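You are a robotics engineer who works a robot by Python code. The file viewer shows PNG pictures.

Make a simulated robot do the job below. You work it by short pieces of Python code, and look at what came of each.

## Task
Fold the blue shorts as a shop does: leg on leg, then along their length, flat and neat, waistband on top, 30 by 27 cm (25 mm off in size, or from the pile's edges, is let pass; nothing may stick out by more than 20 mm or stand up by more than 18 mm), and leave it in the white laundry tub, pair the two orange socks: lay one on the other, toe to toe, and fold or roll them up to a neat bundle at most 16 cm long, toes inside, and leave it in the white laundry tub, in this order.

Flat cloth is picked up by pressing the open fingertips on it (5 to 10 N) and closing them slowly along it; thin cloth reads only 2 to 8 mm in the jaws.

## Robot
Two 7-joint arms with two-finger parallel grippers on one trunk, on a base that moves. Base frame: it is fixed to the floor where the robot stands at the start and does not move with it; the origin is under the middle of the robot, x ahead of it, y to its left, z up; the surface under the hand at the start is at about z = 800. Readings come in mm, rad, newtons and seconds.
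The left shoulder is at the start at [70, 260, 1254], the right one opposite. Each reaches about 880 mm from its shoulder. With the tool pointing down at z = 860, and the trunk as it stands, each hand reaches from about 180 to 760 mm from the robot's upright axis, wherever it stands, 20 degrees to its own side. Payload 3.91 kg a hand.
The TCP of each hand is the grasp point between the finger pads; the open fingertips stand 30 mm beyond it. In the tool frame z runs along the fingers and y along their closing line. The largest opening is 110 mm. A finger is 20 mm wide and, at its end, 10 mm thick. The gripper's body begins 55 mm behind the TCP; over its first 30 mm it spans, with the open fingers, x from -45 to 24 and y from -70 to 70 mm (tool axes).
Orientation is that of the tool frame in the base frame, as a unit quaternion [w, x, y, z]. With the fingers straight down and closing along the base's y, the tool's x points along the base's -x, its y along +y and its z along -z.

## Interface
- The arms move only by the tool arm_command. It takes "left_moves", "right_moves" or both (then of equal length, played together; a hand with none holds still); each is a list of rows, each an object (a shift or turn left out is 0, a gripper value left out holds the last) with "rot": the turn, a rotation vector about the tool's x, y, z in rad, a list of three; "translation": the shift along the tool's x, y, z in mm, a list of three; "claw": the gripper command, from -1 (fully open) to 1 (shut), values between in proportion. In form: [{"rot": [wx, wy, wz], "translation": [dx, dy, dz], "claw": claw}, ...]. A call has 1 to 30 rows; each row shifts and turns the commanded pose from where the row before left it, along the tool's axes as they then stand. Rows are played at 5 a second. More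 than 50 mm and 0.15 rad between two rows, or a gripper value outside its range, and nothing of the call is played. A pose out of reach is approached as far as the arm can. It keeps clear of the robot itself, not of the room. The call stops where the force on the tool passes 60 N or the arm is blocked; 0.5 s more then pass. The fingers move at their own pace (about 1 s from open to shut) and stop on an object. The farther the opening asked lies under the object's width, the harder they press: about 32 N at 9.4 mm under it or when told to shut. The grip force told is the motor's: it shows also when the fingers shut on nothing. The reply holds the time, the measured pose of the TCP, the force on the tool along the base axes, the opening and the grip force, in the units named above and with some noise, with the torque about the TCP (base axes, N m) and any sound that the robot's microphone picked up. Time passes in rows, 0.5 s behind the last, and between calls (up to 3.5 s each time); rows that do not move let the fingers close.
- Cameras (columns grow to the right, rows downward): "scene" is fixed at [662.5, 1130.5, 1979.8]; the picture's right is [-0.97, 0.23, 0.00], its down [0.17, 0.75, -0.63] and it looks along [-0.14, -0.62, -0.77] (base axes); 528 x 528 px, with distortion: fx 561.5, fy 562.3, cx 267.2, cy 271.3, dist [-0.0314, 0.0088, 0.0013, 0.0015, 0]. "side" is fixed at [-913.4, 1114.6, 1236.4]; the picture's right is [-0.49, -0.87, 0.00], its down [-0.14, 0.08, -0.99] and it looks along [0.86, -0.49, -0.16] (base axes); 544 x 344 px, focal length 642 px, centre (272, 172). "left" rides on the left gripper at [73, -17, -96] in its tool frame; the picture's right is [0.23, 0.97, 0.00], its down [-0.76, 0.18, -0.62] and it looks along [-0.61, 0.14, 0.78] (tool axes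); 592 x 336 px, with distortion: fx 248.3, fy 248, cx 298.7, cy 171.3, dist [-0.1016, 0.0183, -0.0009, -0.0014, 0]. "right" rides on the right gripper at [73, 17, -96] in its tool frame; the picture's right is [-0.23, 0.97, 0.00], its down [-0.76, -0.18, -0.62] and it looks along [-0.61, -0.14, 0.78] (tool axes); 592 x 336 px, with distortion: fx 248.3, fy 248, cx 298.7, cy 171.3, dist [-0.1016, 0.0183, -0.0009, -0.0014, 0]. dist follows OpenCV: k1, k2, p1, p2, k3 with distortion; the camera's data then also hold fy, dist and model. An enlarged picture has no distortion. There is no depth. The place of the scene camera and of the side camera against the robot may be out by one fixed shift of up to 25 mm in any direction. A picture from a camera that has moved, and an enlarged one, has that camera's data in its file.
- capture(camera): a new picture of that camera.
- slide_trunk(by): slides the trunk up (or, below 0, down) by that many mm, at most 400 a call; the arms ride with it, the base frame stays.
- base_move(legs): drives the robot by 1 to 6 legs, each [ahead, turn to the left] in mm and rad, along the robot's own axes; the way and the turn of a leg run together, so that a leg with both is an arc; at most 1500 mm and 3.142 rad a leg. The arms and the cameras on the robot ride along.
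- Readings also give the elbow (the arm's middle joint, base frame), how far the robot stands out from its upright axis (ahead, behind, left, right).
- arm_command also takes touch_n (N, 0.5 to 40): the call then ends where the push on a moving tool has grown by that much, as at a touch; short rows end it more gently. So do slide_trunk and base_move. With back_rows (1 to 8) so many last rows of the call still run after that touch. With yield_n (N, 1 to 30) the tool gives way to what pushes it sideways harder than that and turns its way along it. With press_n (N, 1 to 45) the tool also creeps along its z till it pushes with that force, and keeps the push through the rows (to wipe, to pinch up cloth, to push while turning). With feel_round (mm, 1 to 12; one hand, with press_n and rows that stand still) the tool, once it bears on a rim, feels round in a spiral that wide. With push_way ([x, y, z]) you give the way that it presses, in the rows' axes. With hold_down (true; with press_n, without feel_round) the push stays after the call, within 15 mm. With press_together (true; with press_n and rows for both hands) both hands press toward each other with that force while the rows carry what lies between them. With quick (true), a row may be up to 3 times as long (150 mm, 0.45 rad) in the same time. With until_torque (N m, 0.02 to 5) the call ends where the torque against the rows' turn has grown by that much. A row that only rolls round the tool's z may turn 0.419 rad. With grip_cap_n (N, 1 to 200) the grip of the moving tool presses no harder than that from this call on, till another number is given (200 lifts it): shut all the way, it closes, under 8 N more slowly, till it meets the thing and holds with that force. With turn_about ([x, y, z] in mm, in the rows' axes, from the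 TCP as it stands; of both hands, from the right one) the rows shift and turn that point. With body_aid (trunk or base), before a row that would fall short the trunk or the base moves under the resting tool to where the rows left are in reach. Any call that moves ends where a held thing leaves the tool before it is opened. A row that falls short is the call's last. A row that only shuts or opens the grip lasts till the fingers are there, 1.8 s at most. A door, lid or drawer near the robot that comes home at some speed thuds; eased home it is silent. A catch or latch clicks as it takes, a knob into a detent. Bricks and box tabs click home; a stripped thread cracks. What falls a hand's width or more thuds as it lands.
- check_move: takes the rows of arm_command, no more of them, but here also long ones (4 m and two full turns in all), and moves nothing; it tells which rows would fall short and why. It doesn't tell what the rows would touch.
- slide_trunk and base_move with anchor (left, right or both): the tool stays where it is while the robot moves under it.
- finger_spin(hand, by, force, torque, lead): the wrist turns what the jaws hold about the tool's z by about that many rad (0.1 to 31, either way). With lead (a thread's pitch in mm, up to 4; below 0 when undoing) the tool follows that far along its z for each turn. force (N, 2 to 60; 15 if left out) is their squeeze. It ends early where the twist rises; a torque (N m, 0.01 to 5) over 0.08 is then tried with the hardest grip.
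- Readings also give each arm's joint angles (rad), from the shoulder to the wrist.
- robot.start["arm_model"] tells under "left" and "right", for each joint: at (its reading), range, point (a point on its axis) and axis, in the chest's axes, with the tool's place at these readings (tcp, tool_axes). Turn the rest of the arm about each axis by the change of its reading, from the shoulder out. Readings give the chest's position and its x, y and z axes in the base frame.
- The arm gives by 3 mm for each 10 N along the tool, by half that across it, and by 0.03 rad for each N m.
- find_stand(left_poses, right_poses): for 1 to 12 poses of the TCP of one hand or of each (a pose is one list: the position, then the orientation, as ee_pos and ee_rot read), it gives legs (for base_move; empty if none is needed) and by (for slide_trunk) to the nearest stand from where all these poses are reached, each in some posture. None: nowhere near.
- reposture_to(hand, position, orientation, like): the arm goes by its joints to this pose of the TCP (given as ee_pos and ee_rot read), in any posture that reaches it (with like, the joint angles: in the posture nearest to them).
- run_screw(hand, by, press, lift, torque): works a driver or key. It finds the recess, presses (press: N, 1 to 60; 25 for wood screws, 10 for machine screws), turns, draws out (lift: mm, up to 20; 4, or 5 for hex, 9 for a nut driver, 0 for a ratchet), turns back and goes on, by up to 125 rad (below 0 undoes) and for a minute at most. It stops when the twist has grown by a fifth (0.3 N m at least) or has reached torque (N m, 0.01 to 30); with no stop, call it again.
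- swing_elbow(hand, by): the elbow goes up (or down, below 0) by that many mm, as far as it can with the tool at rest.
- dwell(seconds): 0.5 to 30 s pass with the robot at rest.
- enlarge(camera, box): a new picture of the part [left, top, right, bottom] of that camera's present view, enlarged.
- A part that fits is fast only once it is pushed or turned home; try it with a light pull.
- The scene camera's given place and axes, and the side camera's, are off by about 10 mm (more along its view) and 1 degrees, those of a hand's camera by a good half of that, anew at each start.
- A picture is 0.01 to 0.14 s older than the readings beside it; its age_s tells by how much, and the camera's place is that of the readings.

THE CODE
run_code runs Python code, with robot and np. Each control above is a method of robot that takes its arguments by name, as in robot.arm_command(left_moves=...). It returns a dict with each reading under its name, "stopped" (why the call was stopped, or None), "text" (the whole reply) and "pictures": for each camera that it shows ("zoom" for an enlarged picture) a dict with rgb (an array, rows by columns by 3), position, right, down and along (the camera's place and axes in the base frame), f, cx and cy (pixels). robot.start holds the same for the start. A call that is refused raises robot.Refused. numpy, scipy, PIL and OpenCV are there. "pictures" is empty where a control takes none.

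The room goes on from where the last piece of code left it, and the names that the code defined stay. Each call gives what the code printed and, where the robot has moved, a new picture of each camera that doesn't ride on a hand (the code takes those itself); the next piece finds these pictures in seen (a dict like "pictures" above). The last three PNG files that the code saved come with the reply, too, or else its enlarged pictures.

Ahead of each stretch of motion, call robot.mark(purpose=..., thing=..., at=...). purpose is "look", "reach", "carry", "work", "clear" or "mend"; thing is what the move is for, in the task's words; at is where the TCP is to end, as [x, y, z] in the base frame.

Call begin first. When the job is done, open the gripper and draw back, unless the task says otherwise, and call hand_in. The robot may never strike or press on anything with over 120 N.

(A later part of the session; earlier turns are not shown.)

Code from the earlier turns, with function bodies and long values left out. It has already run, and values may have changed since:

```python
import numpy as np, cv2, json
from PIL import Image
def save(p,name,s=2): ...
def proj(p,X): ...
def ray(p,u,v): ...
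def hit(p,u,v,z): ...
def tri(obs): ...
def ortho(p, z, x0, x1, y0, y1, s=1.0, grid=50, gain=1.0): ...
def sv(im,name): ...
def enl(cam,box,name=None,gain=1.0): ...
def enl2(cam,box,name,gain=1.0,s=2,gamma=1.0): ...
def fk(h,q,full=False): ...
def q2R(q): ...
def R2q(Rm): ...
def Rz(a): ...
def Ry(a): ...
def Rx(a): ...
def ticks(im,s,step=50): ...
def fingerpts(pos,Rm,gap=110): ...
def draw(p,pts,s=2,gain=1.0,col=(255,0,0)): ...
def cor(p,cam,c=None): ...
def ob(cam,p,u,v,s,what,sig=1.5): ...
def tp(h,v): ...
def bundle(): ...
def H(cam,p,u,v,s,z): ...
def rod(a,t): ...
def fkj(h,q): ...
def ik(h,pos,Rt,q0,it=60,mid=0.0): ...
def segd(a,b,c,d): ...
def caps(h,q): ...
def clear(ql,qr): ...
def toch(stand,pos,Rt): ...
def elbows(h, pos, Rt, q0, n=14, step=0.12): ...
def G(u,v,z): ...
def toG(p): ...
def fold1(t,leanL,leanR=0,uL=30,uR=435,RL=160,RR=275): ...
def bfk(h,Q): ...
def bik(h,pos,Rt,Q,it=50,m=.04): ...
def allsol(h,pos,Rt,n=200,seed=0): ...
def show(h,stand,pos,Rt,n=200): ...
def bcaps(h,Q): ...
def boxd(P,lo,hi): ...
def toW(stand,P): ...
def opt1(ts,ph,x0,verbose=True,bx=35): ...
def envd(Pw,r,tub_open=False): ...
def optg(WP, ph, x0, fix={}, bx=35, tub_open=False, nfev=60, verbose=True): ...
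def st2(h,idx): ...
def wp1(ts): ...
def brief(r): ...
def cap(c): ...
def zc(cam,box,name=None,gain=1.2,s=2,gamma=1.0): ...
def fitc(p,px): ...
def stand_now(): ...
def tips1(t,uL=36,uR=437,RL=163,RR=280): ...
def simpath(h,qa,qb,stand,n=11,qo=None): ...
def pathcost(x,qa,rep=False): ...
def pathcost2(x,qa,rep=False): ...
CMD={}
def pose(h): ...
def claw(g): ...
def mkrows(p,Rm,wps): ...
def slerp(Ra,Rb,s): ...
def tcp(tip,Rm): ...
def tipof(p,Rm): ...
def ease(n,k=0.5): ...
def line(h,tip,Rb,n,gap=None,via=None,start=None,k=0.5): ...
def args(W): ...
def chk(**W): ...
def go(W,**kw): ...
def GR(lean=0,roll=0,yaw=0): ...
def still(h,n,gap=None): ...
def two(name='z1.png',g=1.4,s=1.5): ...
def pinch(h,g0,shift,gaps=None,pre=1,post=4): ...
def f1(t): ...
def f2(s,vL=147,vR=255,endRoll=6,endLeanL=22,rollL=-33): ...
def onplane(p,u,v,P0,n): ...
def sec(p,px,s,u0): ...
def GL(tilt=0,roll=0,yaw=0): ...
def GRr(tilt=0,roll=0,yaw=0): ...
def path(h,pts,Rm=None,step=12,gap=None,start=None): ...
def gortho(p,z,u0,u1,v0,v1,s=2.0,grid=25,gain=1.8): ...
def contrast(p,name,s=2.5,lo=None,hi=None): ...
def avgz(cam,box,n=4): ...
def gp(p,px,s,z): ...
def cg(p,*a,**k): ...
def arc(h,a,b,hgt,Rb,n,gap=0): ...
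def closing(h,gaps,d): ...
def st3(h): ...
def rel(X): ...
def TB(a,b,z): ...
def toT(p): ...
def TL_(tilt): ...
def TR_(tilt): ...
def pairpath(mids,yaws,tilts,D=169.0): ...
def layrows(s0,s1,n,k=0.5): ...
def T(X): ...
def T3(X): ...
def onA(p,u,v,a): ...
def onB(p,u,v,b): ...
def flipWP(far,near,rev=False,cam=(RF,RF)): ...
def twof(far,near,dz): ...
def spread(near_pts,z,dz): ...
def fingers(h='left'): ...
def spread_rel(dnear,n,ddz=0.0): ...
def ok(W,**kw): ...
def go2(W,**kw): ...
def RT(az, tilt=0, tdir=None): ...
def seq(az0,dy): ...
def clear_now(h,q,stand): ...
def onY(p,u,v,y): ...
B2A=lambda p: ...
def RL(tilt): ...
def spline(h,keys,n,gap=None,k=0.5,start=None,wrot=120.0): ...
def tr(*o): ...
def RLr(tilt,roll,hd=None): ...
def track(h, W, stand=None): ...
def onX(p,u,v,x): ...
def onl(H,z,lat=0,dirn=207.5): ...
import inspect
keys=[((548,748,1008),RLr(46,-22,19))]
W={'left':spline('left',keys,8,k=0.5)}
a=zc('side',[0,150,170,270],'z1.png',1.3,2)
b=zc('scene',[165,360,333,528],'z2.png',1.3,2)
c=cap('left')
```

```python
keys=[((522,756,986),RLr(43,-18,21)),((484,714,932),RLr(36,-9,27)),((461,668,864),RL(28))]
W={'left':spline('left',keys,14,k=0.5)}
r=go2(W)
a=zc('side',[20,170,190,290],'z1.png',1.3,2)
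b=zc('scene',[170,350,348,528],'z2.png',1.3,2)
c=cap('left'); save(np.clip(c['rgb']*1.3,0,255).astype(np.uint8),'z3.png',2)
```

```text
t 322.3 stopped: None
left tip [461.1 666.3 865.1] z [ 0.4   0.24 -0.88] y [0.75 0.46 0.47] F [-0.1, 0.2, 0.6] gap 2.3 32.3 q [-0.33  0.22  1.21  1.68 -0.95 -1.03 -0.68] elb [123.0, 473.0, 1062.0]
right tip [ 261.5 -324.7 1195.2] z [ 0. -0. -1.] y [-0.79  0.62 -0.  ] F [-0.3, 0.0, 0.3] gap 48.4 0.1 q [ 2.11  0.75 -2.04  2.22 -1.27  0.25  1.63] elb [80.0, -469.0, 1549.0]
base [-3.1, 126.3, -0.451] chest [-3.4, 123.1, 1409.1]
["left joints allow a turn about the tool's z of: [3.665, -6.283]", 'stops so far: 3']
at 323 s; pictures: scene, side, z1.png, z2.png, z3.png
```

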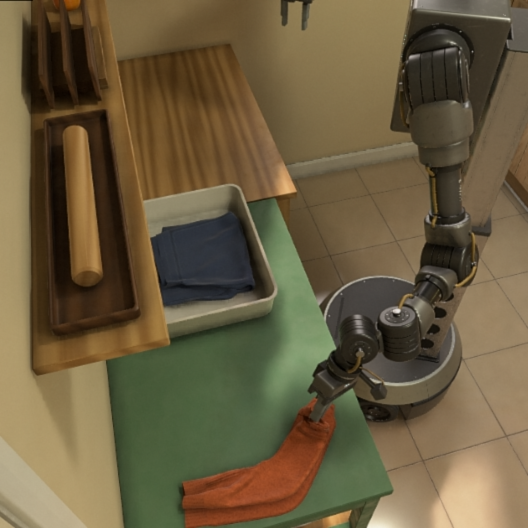

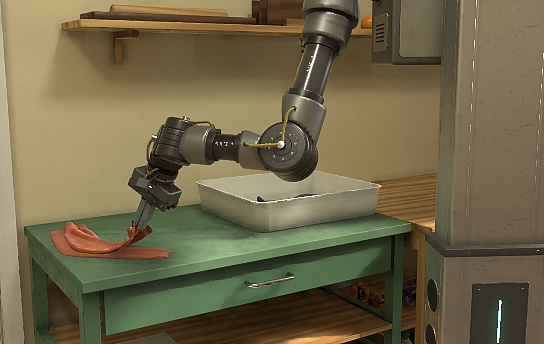

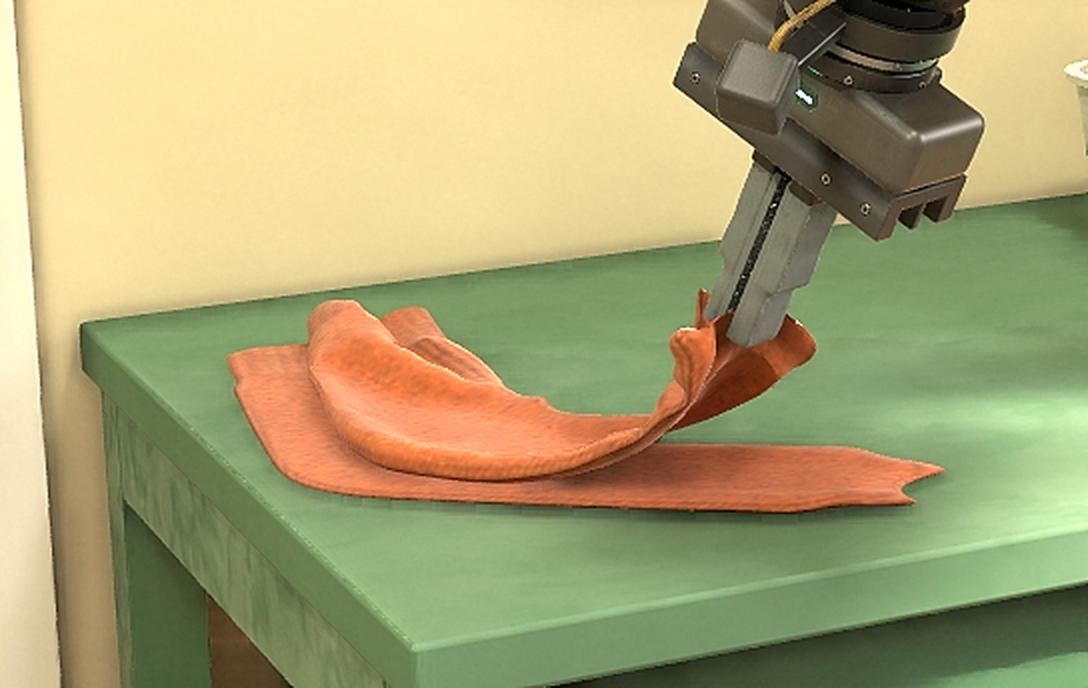

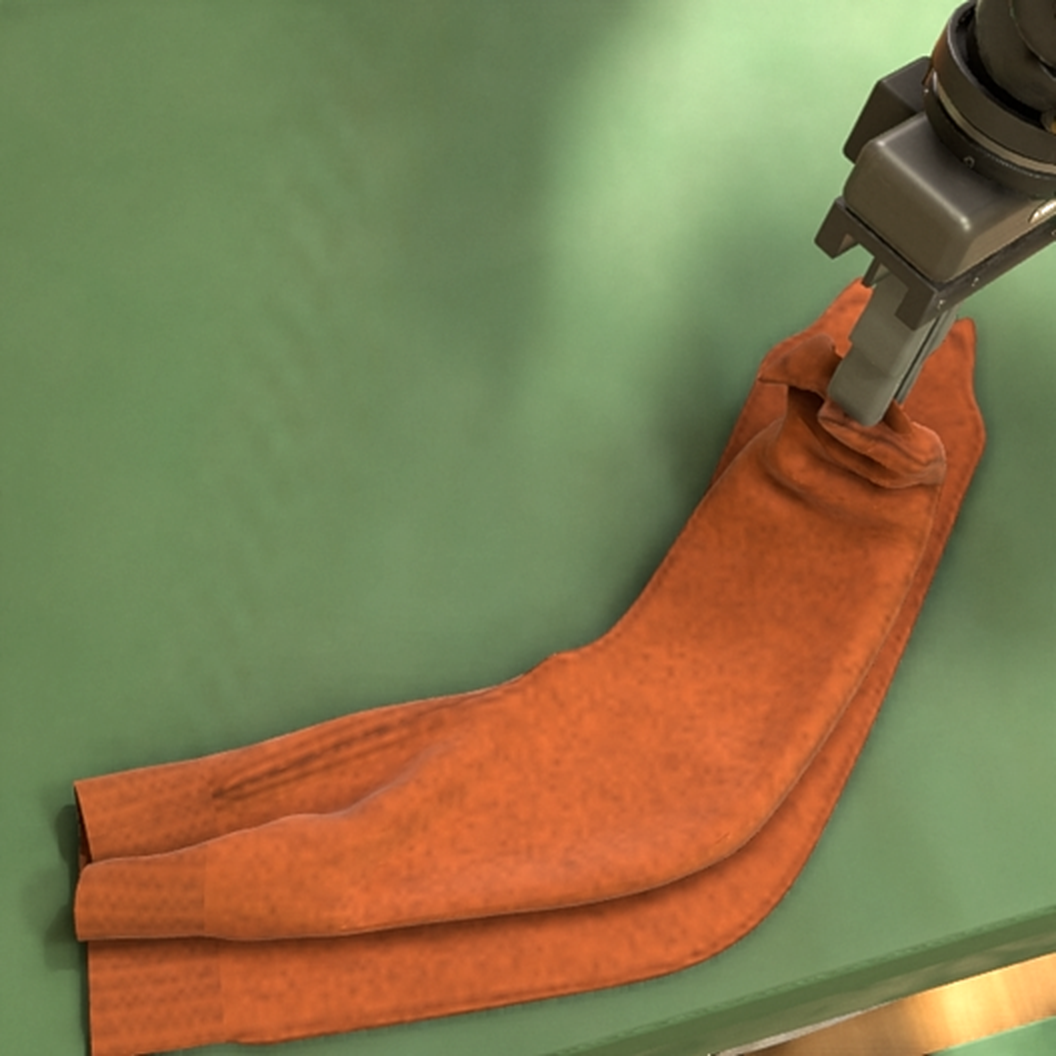

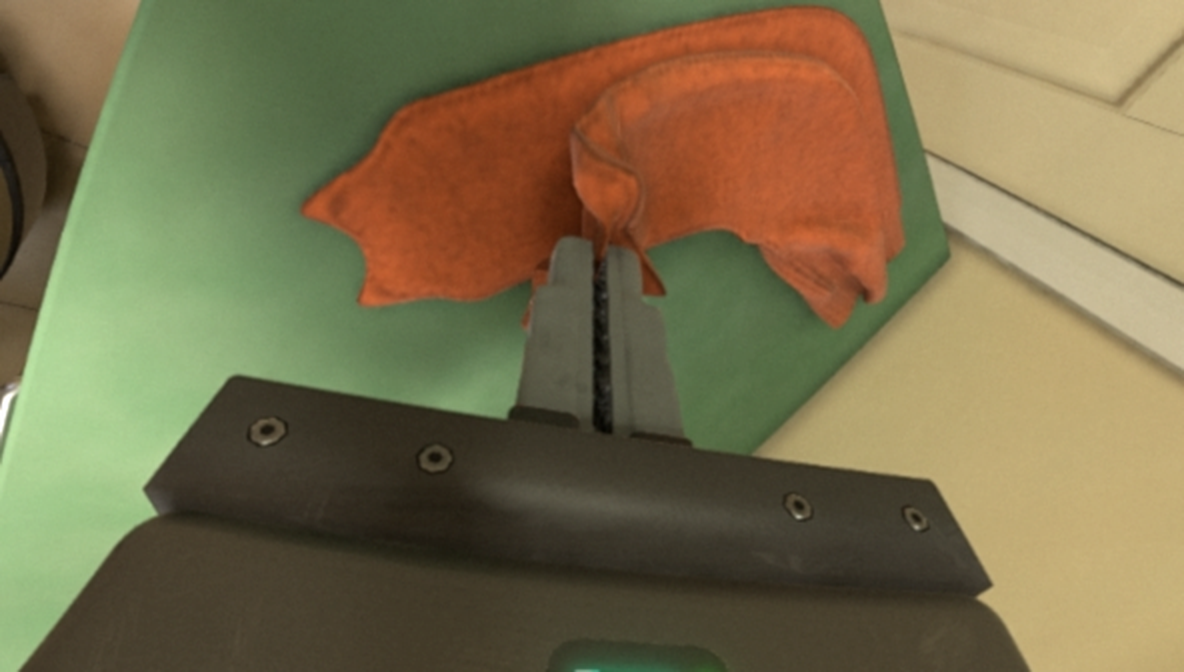

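```python
keys=[((452,648,838),RL(16)),((447,640,822),RL(3))]
W1=spline('left',keys,7,k=0.5)
p_,R_,_=W1[-1]
W={'left':W1+[(p_,R_,9),(p_,R_,16)]}
r=go2(W)
a=zc('side',[90,200,190,280],'z1.png',1.2,2)
b=zc('scene',[260,370,360,470],'z2.png',1.3,2)
c=cap('left'); save(np.clip(c['rgb']*1.3,0,255).astype(np.uint8),'z3.png',2)
```

```text
t 325.1 stopped: None
left tip [446.9 638.7 823. ] z [ 0.05  0.03 -1.  ] y [0.85 0.52 0.06] F [-0.2, 0.4, 0.7] gap 15.6 0.1 q [ 0.05  0.31  1.52  1.31 -1.38 -1.58 -0.72] elb [251.0, 450.0, 1059.0]
right tip [ 261.3 -324.6 1195.3] z [ 0. -0. -1.] y [-0.79  0.62 -0.  ] F [-0.5, -0.4, -0.2] gap 48.4 0.1 q [ 2.11  0.75 -2.04  2.22 -1.27  0.26  1.63] elb [80.0, -469.0, 1549.0]
base [-3.1, 126.3, -0.451] chest [-3.6, 123.2, 1409.0]
["left joints allow a turn about the tool's z of: [2.269, -6.109]", 'stops so far: 3']
at 325 s; pictures: scene, side, z1.png, z2.png, z3.png
```

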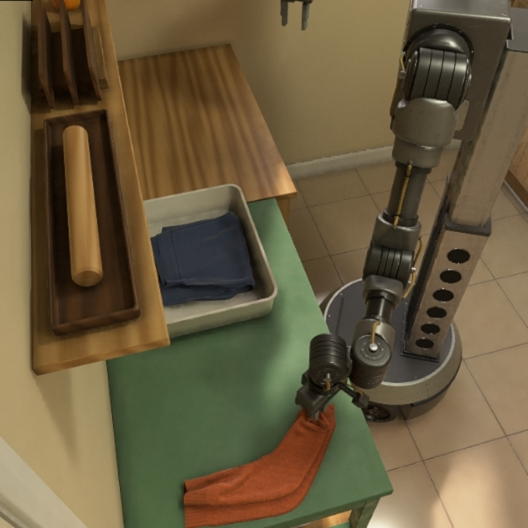

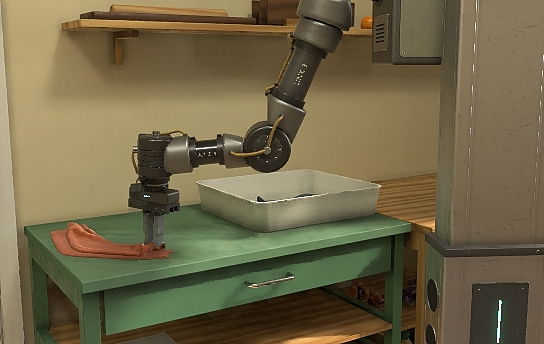

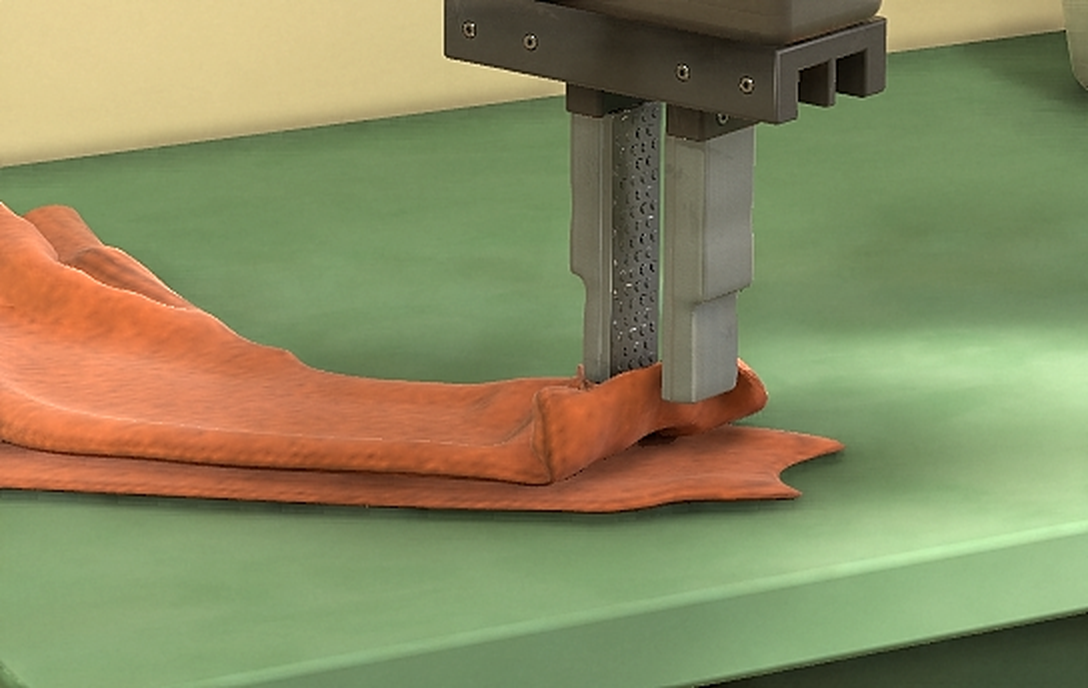

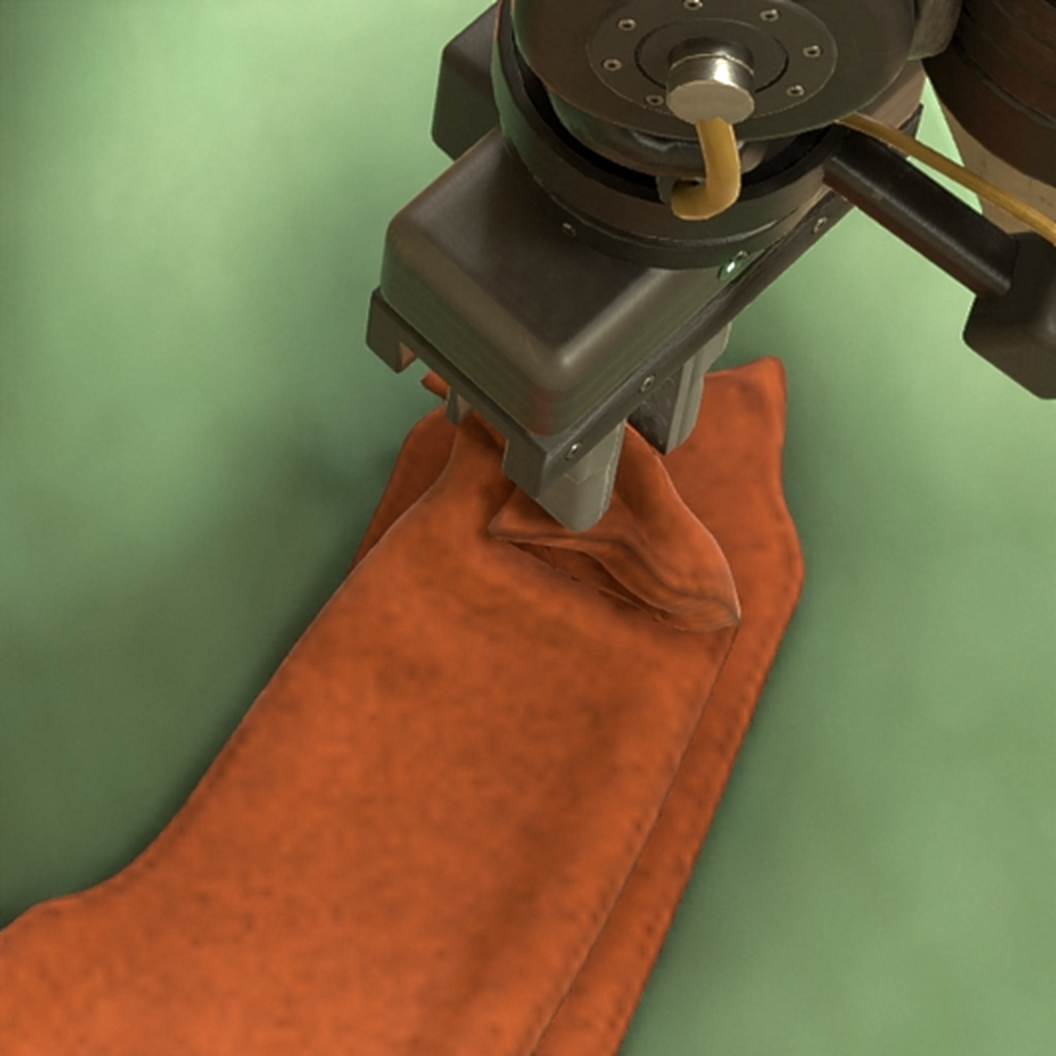

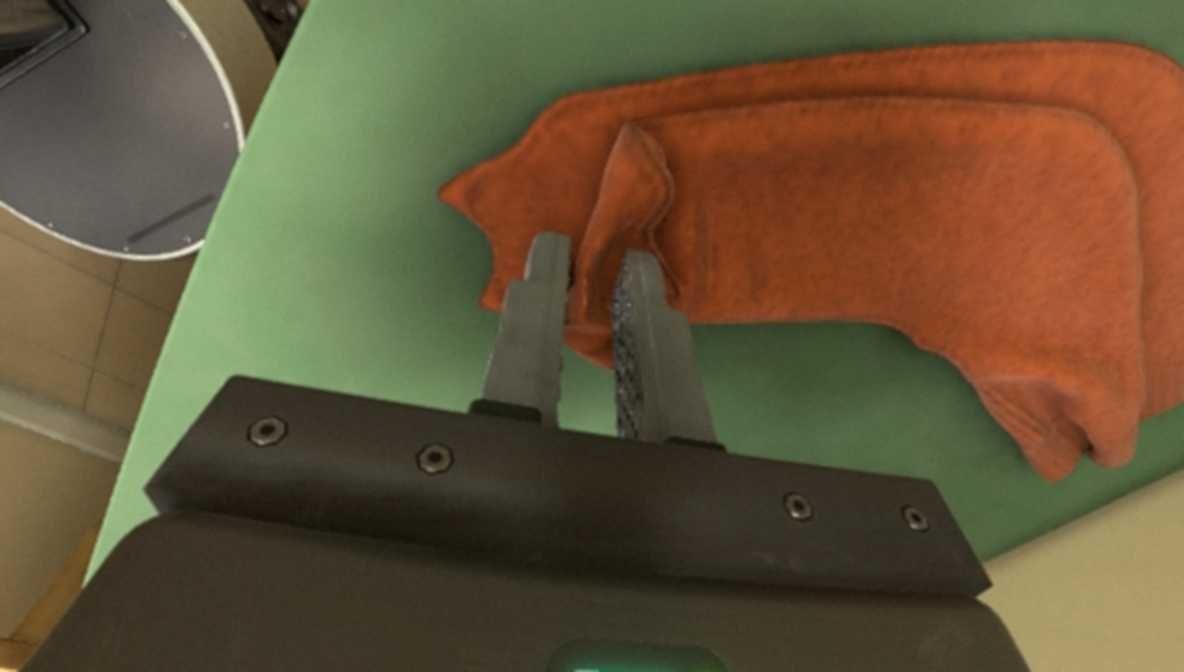

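```python
robot.mark(purpose='work',thing='orange sock: stroke its toe out flat on the other toe',at=[388,596,880])
u=np.array([np.cos(np.radians(217)),np.sin(np.radians(217)),0]); p0=np.array([447,640,0.])
S=[(4,820,20),(11,818,25),(20,817,30),(30,816,34),(40,816,34),(50,816,34),(60,816,34),(68,818,34),(73,828,34),(74,842,34),(74,850,34)]
W={'left':[(tcp(p0+u*s+[0,0,z],RL(0 if i else 2)),RL(0 if i else 2),g) for i,(s,z,g) in enumerate(S)]}
r=go2(W)
a=zc('side',[90,200,190,280],'z1.png',1.2,2)
b=zc('scene',[170,350,348,528],'z2.png',1.3,2)
c=cap('left'); save(np.clip(c['rgb']*1.3,0,255).astype(np.uint8),'z3.png',2)
```

```text
t 327.7 stopped: None
left tip [387.5 593.8 850.5] z [ 0. -0. -1.] y [0.85 0.52 0.  ] F [-0.1, 0.0, 0.1] gap 33.5 0.1 q [ 0.28  0.08  1.86  1.72 -1.13 -1.89 -1.34] elb [284.0, 340.0, 1045.0]
right tip [ 261.4 -324.5 1195.2] z [ 0. -0. -1.] y [-0.79  0.62 -0.  ] F [-0.4, -0.3, 0.0] gap 48.4 0.1 q [ 2.11  0.75 -2.04  2.22 -1.27  0.26  1.63] elb [79.0, -469.0, 1548.0]
base [-3.1, 126.3, -0.451] chest [-3.5, 123.3, 1407.7]
["left joints allow a turn about the tool's z of: [1.745, -0.873]", 'stops so far: 3']
at 328 s; pictures: scene, side, z1.png, z2.png, z3.png
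```

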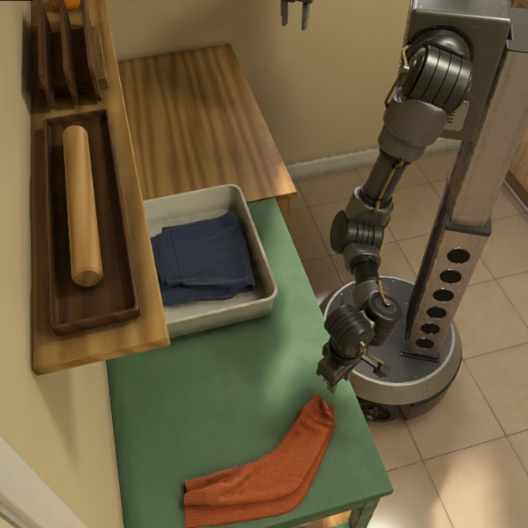

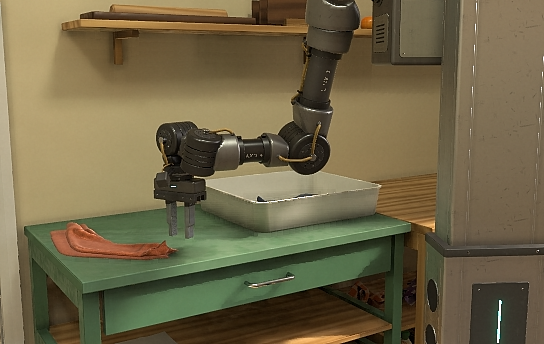

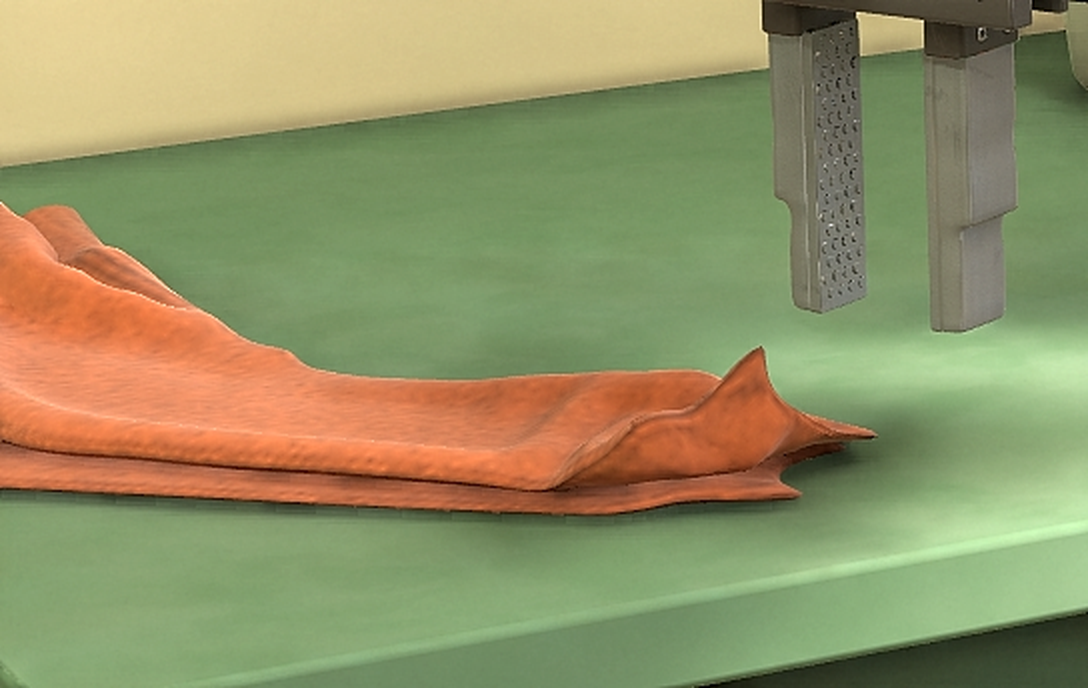

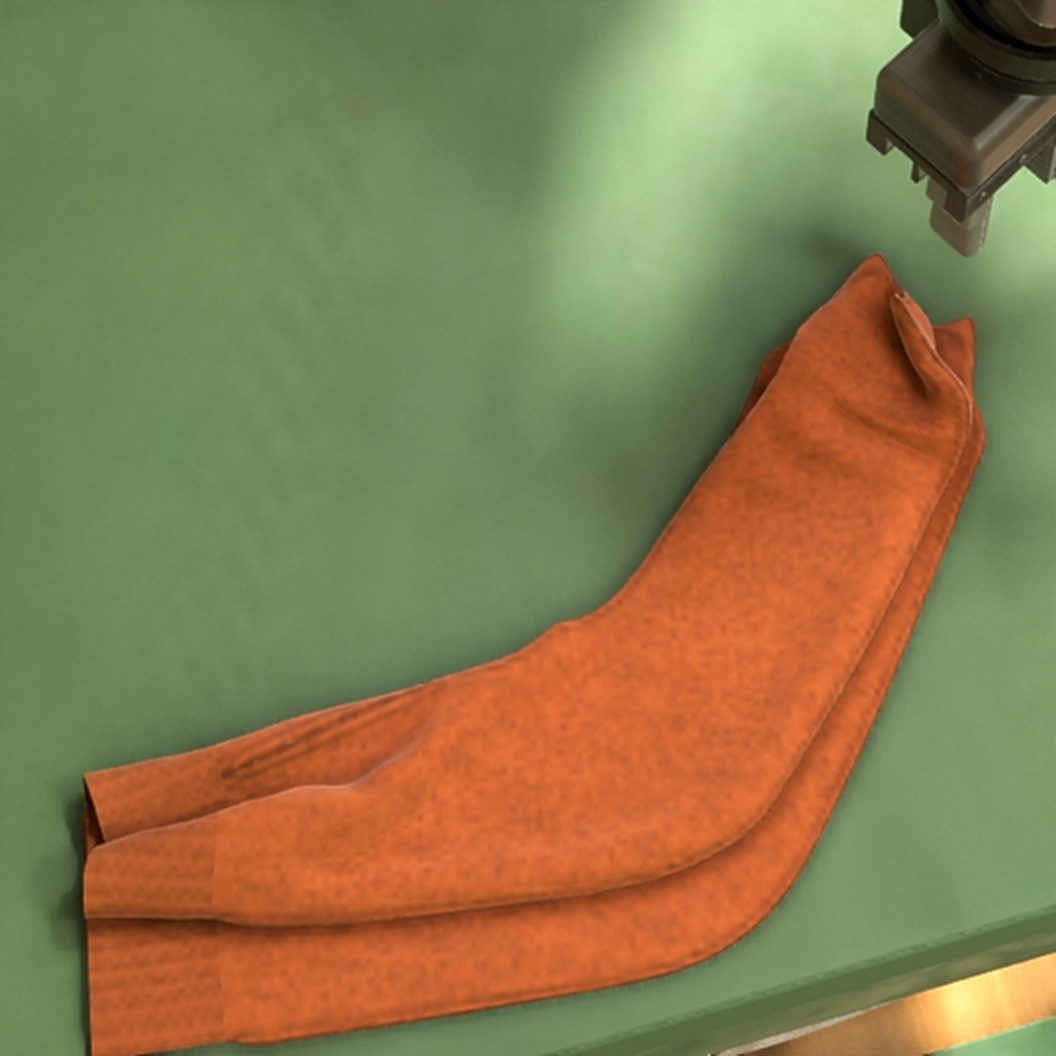

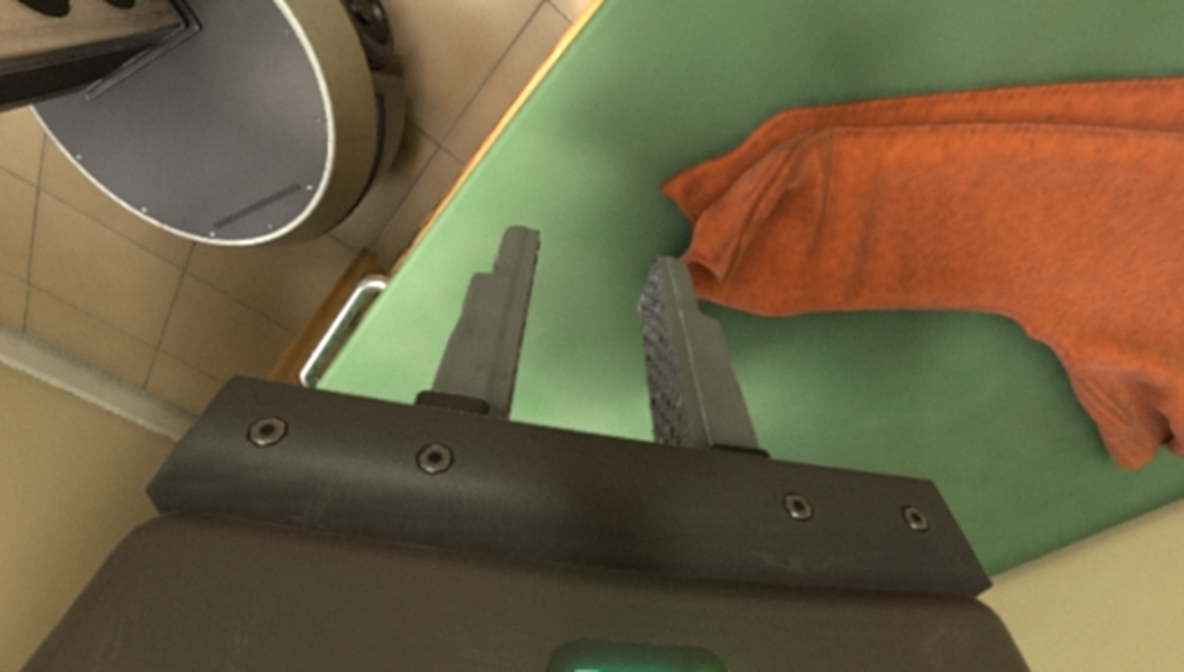

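```python
b=zc('scene',[170,350,348,528])
im=ortho(b,808,370,800,560,860,2.2,50,1.3); Image.fromarray(im).save('z1.png')
a=zc('side',[30,200,190,280],'z2.png',1.2,2)
print('B toe inner',tr((b,877,255),(zc('side',[90,200,190,280]),876,436)))
print('B heel',hit(b,720/2,852/2,812),'inner bend',hit(b,590/2,615/2,810))
```

```text
B toe inner (array([428., 583., 806.]), [0.2, 0.2])
B heel [542.86995617 788.86583541 812.        ] inner bend [567.83614538 697.70075056 810.        ]
at 328 s; pictures: z1.png, z2.png
```

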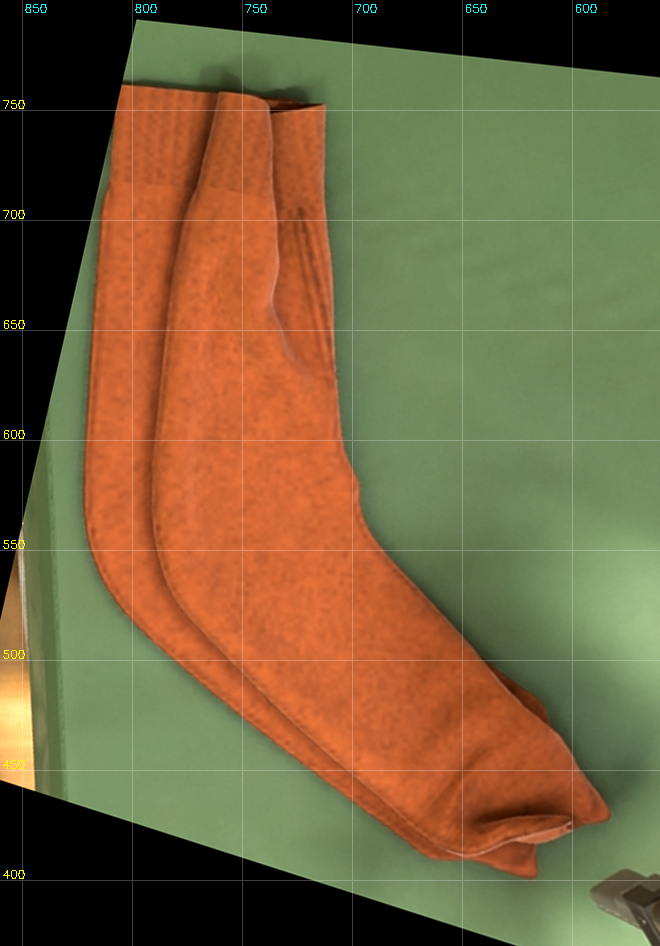

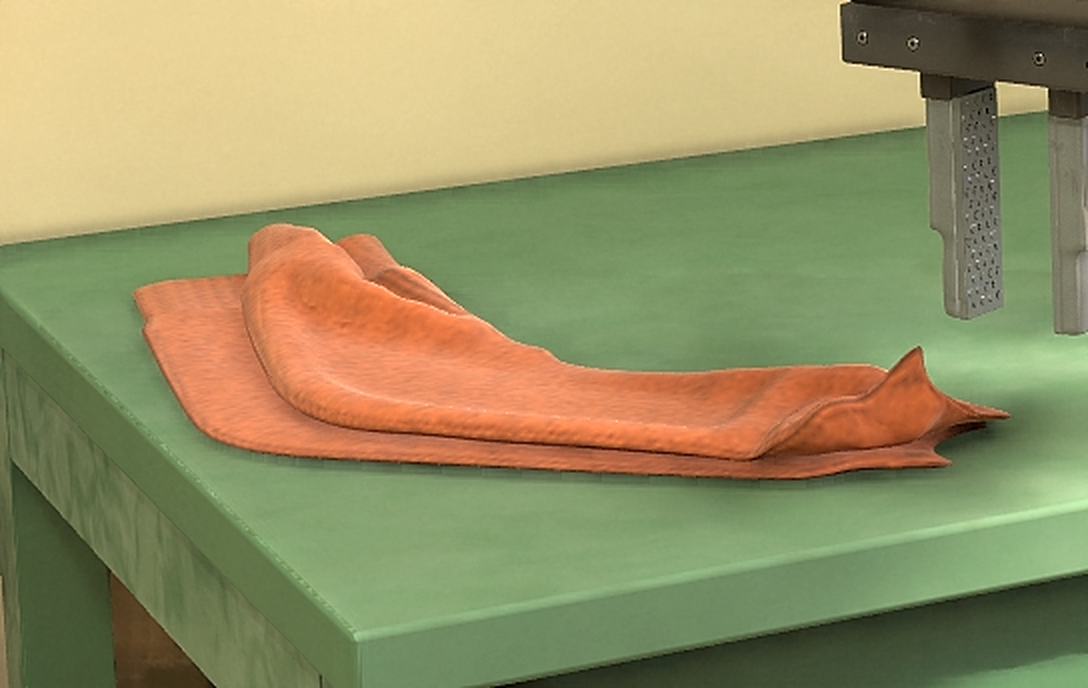

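```python
print([np.round(j['range'],2).tolist() for j in robot.start['arm_model']['left']['joints']] if 'joints' in robot.start['arm_model']['left'] else robot.start['arm_model']['left'])
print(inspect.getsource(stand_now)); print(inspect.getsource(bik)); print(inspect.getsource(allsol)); 
st=list(stand_now()); print(st)
st2=list(st); st2[3]-=80
for name,tip,Rm in [('heel slide',(575,742,812),RT(100)),('Q',(466,651,808),RT(139)),('drag end',(365,575,815),RT(139,20,40)),('fold1 end',(500,680,828),RT(110)),('cuffs',(622,686,806),RT(92)),('bundle',(480,675,806),RT(110)),('tub',(735,240,830),RT(90))]:
    print(name); show('left',st2,tcp(tip,Rm),Rm)
```

```text
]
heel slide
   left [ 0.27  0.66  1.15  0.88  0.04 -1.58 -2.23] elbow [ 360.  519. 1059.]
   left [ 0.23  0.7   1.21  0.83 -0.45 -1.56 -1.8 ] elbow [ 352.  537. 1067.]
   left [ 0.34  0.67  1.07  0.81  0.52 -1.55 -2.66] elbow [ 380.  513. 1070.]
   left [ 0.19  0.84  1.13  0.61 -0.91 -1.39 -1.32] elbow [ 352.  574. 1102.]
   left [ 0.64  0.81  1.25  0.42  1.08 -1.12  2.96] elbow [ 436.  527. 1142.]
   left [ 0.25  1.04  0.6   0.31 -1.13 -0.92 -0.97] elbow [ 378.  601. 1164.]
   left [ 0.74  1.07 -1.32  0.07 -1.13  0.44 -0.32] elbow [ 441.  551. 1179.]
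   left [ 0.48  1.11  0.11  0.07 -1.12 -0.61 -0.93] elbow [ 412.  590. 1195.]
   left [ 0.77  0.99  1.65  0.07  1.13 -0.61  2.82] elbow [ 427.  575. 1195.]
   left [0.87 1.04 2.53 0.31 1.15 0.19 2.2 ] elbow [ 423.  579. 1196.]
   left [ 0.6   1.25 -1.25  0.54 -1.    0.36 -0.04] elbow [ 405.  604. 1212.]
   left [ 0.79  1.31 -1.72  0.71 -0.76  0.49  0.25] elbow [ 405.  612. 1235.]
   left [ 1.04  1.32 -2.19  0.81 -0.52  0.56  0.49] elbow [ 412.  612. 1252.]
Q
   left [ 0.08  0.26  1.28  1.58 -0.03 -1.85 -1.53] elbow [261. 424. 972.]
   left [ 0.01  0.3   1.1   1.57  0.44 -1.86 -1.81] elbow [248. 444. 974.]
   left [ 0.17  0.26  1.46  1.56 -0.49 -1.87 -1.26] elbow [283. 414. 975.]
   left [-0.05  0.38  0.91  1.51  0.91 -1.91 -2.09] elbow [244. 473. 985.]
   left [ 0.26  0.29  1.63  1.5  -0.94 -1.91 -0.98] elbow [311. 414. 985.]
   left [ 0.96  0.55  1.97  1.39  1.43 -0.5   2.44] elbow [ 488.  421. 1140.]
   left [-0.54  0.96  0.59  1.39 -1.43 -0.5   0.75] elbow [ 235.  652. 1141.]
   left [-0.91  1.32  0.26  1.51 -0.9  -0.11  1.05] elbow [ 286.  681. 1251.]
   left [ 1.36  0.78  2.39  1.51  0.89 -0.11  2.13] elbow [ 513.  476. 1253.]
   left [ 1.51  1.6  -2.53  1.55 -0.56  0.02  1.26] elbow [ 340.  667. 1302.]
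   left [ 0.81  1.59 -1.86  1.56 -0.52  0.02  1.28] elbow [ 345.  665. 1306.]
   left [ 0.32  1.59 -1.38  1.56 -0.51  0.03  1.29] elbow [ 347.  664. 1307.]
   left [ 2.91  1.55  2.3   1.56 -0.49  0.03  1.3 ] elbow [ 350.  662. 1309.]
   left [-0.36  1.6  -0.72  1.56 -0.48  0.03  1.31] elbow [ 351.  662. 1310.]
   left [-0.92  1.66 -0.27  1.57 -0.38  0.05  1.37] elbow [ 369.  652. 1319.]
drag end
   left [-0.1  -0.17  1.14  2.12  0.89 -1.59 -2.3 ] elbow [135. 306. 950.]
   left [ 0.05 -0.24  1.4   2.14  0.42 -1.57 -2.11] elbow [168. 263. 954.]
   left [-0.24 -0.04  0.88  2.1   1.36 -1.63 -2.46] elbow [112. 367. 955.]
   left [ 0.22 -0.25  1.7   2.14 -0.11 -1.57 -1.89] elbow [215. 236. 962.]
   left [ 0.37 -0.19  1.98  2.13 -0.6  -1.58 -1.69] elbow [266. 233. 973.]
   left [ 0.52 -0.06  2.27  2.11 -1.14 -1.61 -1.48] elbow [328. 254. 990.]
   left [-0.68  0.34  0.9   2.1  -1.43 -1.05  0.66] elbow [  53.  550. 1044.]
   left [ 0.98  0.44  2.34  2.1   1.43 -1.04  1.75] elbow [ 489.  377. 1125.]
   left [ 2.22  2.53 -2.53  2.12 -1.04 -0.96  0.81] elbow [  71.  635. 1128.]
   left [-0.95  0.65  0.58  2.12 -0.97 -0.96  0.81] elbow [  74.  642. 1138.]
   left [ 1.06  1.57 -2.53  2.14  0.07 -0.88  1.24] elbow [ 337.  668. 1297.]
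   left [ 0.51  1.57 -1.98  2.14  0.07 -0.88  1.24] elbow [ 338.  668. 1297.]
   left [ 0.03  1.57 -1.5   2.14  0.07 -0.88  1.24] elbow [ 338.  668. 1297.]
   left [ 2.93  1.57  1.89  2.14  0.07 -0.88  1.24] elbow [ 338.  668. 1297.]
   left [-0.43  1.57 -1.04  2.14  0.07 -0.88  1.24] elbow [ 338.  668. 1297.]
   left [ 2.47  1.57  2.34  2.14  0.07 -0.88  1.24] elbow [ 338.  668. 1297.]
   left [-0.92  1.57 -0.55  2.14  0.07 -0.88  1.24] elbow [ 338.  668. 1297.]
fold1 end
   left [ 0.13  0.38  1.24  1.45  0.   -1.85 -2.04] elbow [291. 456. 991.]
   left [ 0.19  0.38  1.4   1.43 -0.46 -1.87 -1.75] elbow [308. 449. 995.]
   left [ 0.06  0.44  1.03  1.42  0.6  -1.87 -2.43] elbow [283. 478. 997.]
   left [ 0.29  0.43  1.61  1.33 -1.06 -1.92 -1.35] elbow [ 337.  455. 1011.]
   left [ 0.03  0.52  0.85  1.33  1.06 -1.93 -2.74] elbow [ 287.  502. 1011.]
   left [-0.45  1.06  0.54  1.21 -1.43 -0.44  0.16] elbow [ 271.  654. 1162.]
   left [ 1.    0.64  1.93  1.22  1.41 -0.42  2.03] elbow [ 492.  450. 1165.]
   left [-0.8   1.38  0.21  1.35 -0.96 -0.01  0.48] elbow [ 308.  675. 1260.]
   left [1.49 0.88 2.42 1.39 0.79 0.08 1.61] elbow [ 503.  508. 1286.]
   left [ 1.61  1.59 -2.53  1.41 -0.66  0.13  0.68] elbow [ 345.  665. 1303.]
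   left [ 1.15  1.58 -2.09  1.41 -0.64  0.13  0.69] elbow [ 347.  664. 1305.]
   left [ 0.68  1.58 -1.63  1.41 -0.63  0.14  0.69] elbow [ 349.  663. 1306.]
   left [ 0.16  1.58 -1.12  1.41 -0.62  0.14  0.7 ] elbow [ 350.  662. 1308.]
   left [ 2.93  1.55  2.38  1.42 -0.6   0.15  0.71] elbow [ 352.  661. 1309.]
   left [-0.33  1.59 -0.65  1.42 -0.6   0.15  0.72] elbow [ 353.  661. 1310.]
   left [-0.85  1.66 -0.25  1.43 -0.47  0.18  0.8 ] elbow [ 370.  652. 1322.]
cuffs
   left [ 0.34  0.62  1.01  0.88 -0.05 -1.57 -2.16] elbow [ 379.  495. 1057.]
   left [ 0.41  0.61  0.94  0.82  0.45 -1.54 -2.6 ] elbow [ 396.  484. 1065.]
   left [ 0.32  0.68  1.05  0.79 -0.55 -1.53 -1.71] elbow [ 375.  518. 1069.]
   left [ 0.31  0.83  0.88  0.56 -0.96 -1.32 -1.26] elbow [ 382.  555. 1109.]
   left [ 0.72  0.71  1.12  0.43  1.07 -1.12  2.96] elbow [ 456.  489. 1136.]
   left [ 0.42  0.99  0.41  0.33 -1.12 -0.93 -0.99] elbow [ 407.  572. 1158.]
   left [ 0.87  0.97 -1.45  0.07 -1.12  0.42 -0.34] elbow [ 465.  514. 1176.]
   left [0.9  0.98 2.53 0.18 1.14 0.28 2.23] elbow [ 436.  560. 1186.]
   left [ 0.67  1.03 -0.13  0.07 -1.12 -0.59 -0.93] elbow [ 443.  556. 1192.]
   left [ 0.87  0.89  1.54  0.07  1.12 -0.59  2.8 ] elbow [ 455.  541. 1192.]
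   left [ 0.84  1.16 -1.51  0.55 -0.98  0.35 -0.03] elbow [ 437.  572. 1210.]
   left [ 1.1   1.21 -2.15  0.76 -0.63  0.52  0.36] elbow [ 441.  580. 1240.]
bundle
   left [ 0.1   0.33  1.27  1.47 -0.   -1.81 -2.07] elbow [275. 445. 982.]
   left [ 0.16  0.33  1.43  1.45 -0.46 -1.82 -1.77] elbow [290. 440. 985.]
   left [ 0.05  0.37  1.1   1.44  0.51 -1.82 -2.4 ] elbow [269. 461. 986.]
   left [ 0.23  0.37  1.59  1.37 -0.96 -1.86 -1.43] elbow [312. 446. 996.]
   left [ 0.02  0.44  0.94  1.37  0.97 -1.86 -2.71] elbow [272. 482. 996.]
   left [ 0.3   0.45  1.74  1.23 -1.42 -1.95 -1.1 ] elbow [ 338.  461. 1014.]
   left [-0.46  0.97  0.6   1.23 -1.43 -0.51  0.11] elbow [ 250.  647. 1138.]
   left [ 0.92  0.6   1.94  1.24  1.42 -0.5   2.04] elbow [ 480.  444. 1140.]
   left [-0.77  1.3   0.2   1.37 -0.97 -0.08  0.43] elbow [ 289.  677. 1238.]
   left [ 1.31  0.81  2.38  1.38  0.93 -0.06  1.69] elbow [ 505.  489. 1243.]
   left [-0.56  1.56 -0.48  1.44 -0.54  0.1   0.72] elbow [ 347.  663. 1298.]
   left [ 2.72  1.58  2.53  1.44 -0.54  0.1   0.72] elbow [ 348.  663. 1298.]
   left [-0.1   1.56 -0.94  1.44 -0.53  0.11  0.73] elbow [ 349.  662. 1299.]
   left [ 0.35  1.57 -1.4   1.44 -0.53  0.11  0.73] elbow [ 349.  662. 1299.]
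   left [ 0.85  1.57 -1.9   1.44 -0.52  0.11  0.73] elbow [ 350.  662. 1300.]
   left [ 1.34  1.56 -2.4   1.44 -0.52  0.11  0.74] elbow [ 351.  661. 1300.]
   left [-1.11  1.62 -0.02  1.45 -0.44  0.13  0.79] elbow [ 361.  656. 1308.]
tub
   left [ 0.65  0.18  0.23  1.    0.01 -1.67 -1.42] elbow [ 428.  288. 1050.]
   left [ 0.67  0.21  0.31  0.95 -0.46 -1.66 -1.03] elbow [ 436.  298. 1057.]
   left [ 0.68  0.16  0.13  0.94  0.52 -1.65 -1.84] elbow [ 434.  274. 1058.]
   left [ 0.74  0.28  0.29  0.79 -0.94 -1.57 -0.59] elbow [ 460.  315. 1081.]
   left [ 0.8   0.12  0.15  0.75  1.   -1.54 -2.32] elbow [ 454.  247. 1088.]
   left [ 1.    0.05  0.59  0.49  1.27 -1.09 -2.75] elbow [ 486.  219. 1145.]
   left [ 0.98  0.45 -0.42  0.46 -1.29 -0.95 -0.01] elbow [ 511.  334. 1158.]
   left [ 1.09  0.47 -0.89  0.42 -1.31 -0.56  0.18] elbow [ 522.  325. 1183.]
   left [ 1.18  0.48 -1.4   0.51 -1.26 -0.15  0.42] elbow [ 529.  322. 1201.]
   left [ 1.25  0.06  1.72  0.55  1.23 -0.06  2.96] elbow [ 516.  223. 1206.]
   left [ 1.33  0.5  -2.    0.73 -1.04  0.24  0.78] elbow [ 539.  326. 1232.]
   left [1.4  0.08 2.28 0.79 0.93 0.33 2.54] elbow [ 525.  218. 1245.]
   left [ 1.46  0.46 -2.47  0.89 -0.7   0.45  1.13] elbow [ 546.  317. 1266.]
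at 328 s; pictures: none, as the robot has not moved
```

```python
robot.mark(purpose='reach',thing='upper orange sock, to square its heel on the lower one',at=[570,738,842])
W={'left':spline('left',[((470,660,888),RT(114,8,38)),((570,738,893),RT(106))],11,gap=52,k=0.5)}
r=go2(W)
assert not r['stopped']
r=brief(robot.slide_trunk(by=-65)); CMD.clear()
c=cap('left'); save(np.clip(c['rgb']*1.3,0,255).astype(np.uint8),'z3.png',2)
a=zc('side',[30,200,190,280],'z2.png',1.2,2)
print(fingers())
```

```text
t 330.5 stopped: None
left tip [569.8 736.5 894.2] z [ 0.  0. -1.] y [0.96 0.27 0.  ] F [-0.3, 0.1, 0.2] gap 51.5 0.1 q [ 0.2   0.75  1.23  0.76 -0.84 -1.52 -1.34] elb [346.0, 554.0, 1158.0]
right tip [ 261.7 -324.5 1195.2] z [ 0. -0. -1.] y [-0.79  0.62 -0.  ] F [-0.3, -0.3, 0.1] gap 48.4 0.1 q [ 2.11  0.75 -2.04  2.22 -1.27  0.26  1.63] elb [79.0, -469.0, 1548.0]
base [-3.1, 126.3, -0.449] chest [-3.3, 123.3, 1407.7]
["left joints allow a turn about the tool's z of: [2.269, -6.283]", 'stops so far: 3']
t 331.9 stopped: None
left tip [569.9 736.4 829.6] z [ 0.  0. -1.] y [0.96 0.27 0.  ] F [-0.1, 0.1, 0.3] gap 51.5 0.1 q [ 0.19  0.76  1.23  0.75 -0.86 -1.5  -1.32] elb [346.0, 556.0, 1095.0]
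right tip [ 261.9 -324.4 1130.7] z [ 0. -0. -1.] y [-0.79  0.62 -0.  ] F [-0.4, -0.2, 0.0] gap 48.4 0.0 q [ 2.11  0.75 -2.04  2.22 -1.27  0.26  1.63] elb [80.0, -469.0, 1484.0]
base [-3.1, 126.3, -0.451] chest [-3.6, 123.2, 1343.3]
(array([599.46511848, 744.80895653, 829.68624571]), array([540.30293178, 728.01443376, 829.51399419]))
at 332 s; pictures: scene, side, z3.png, z2.png
```

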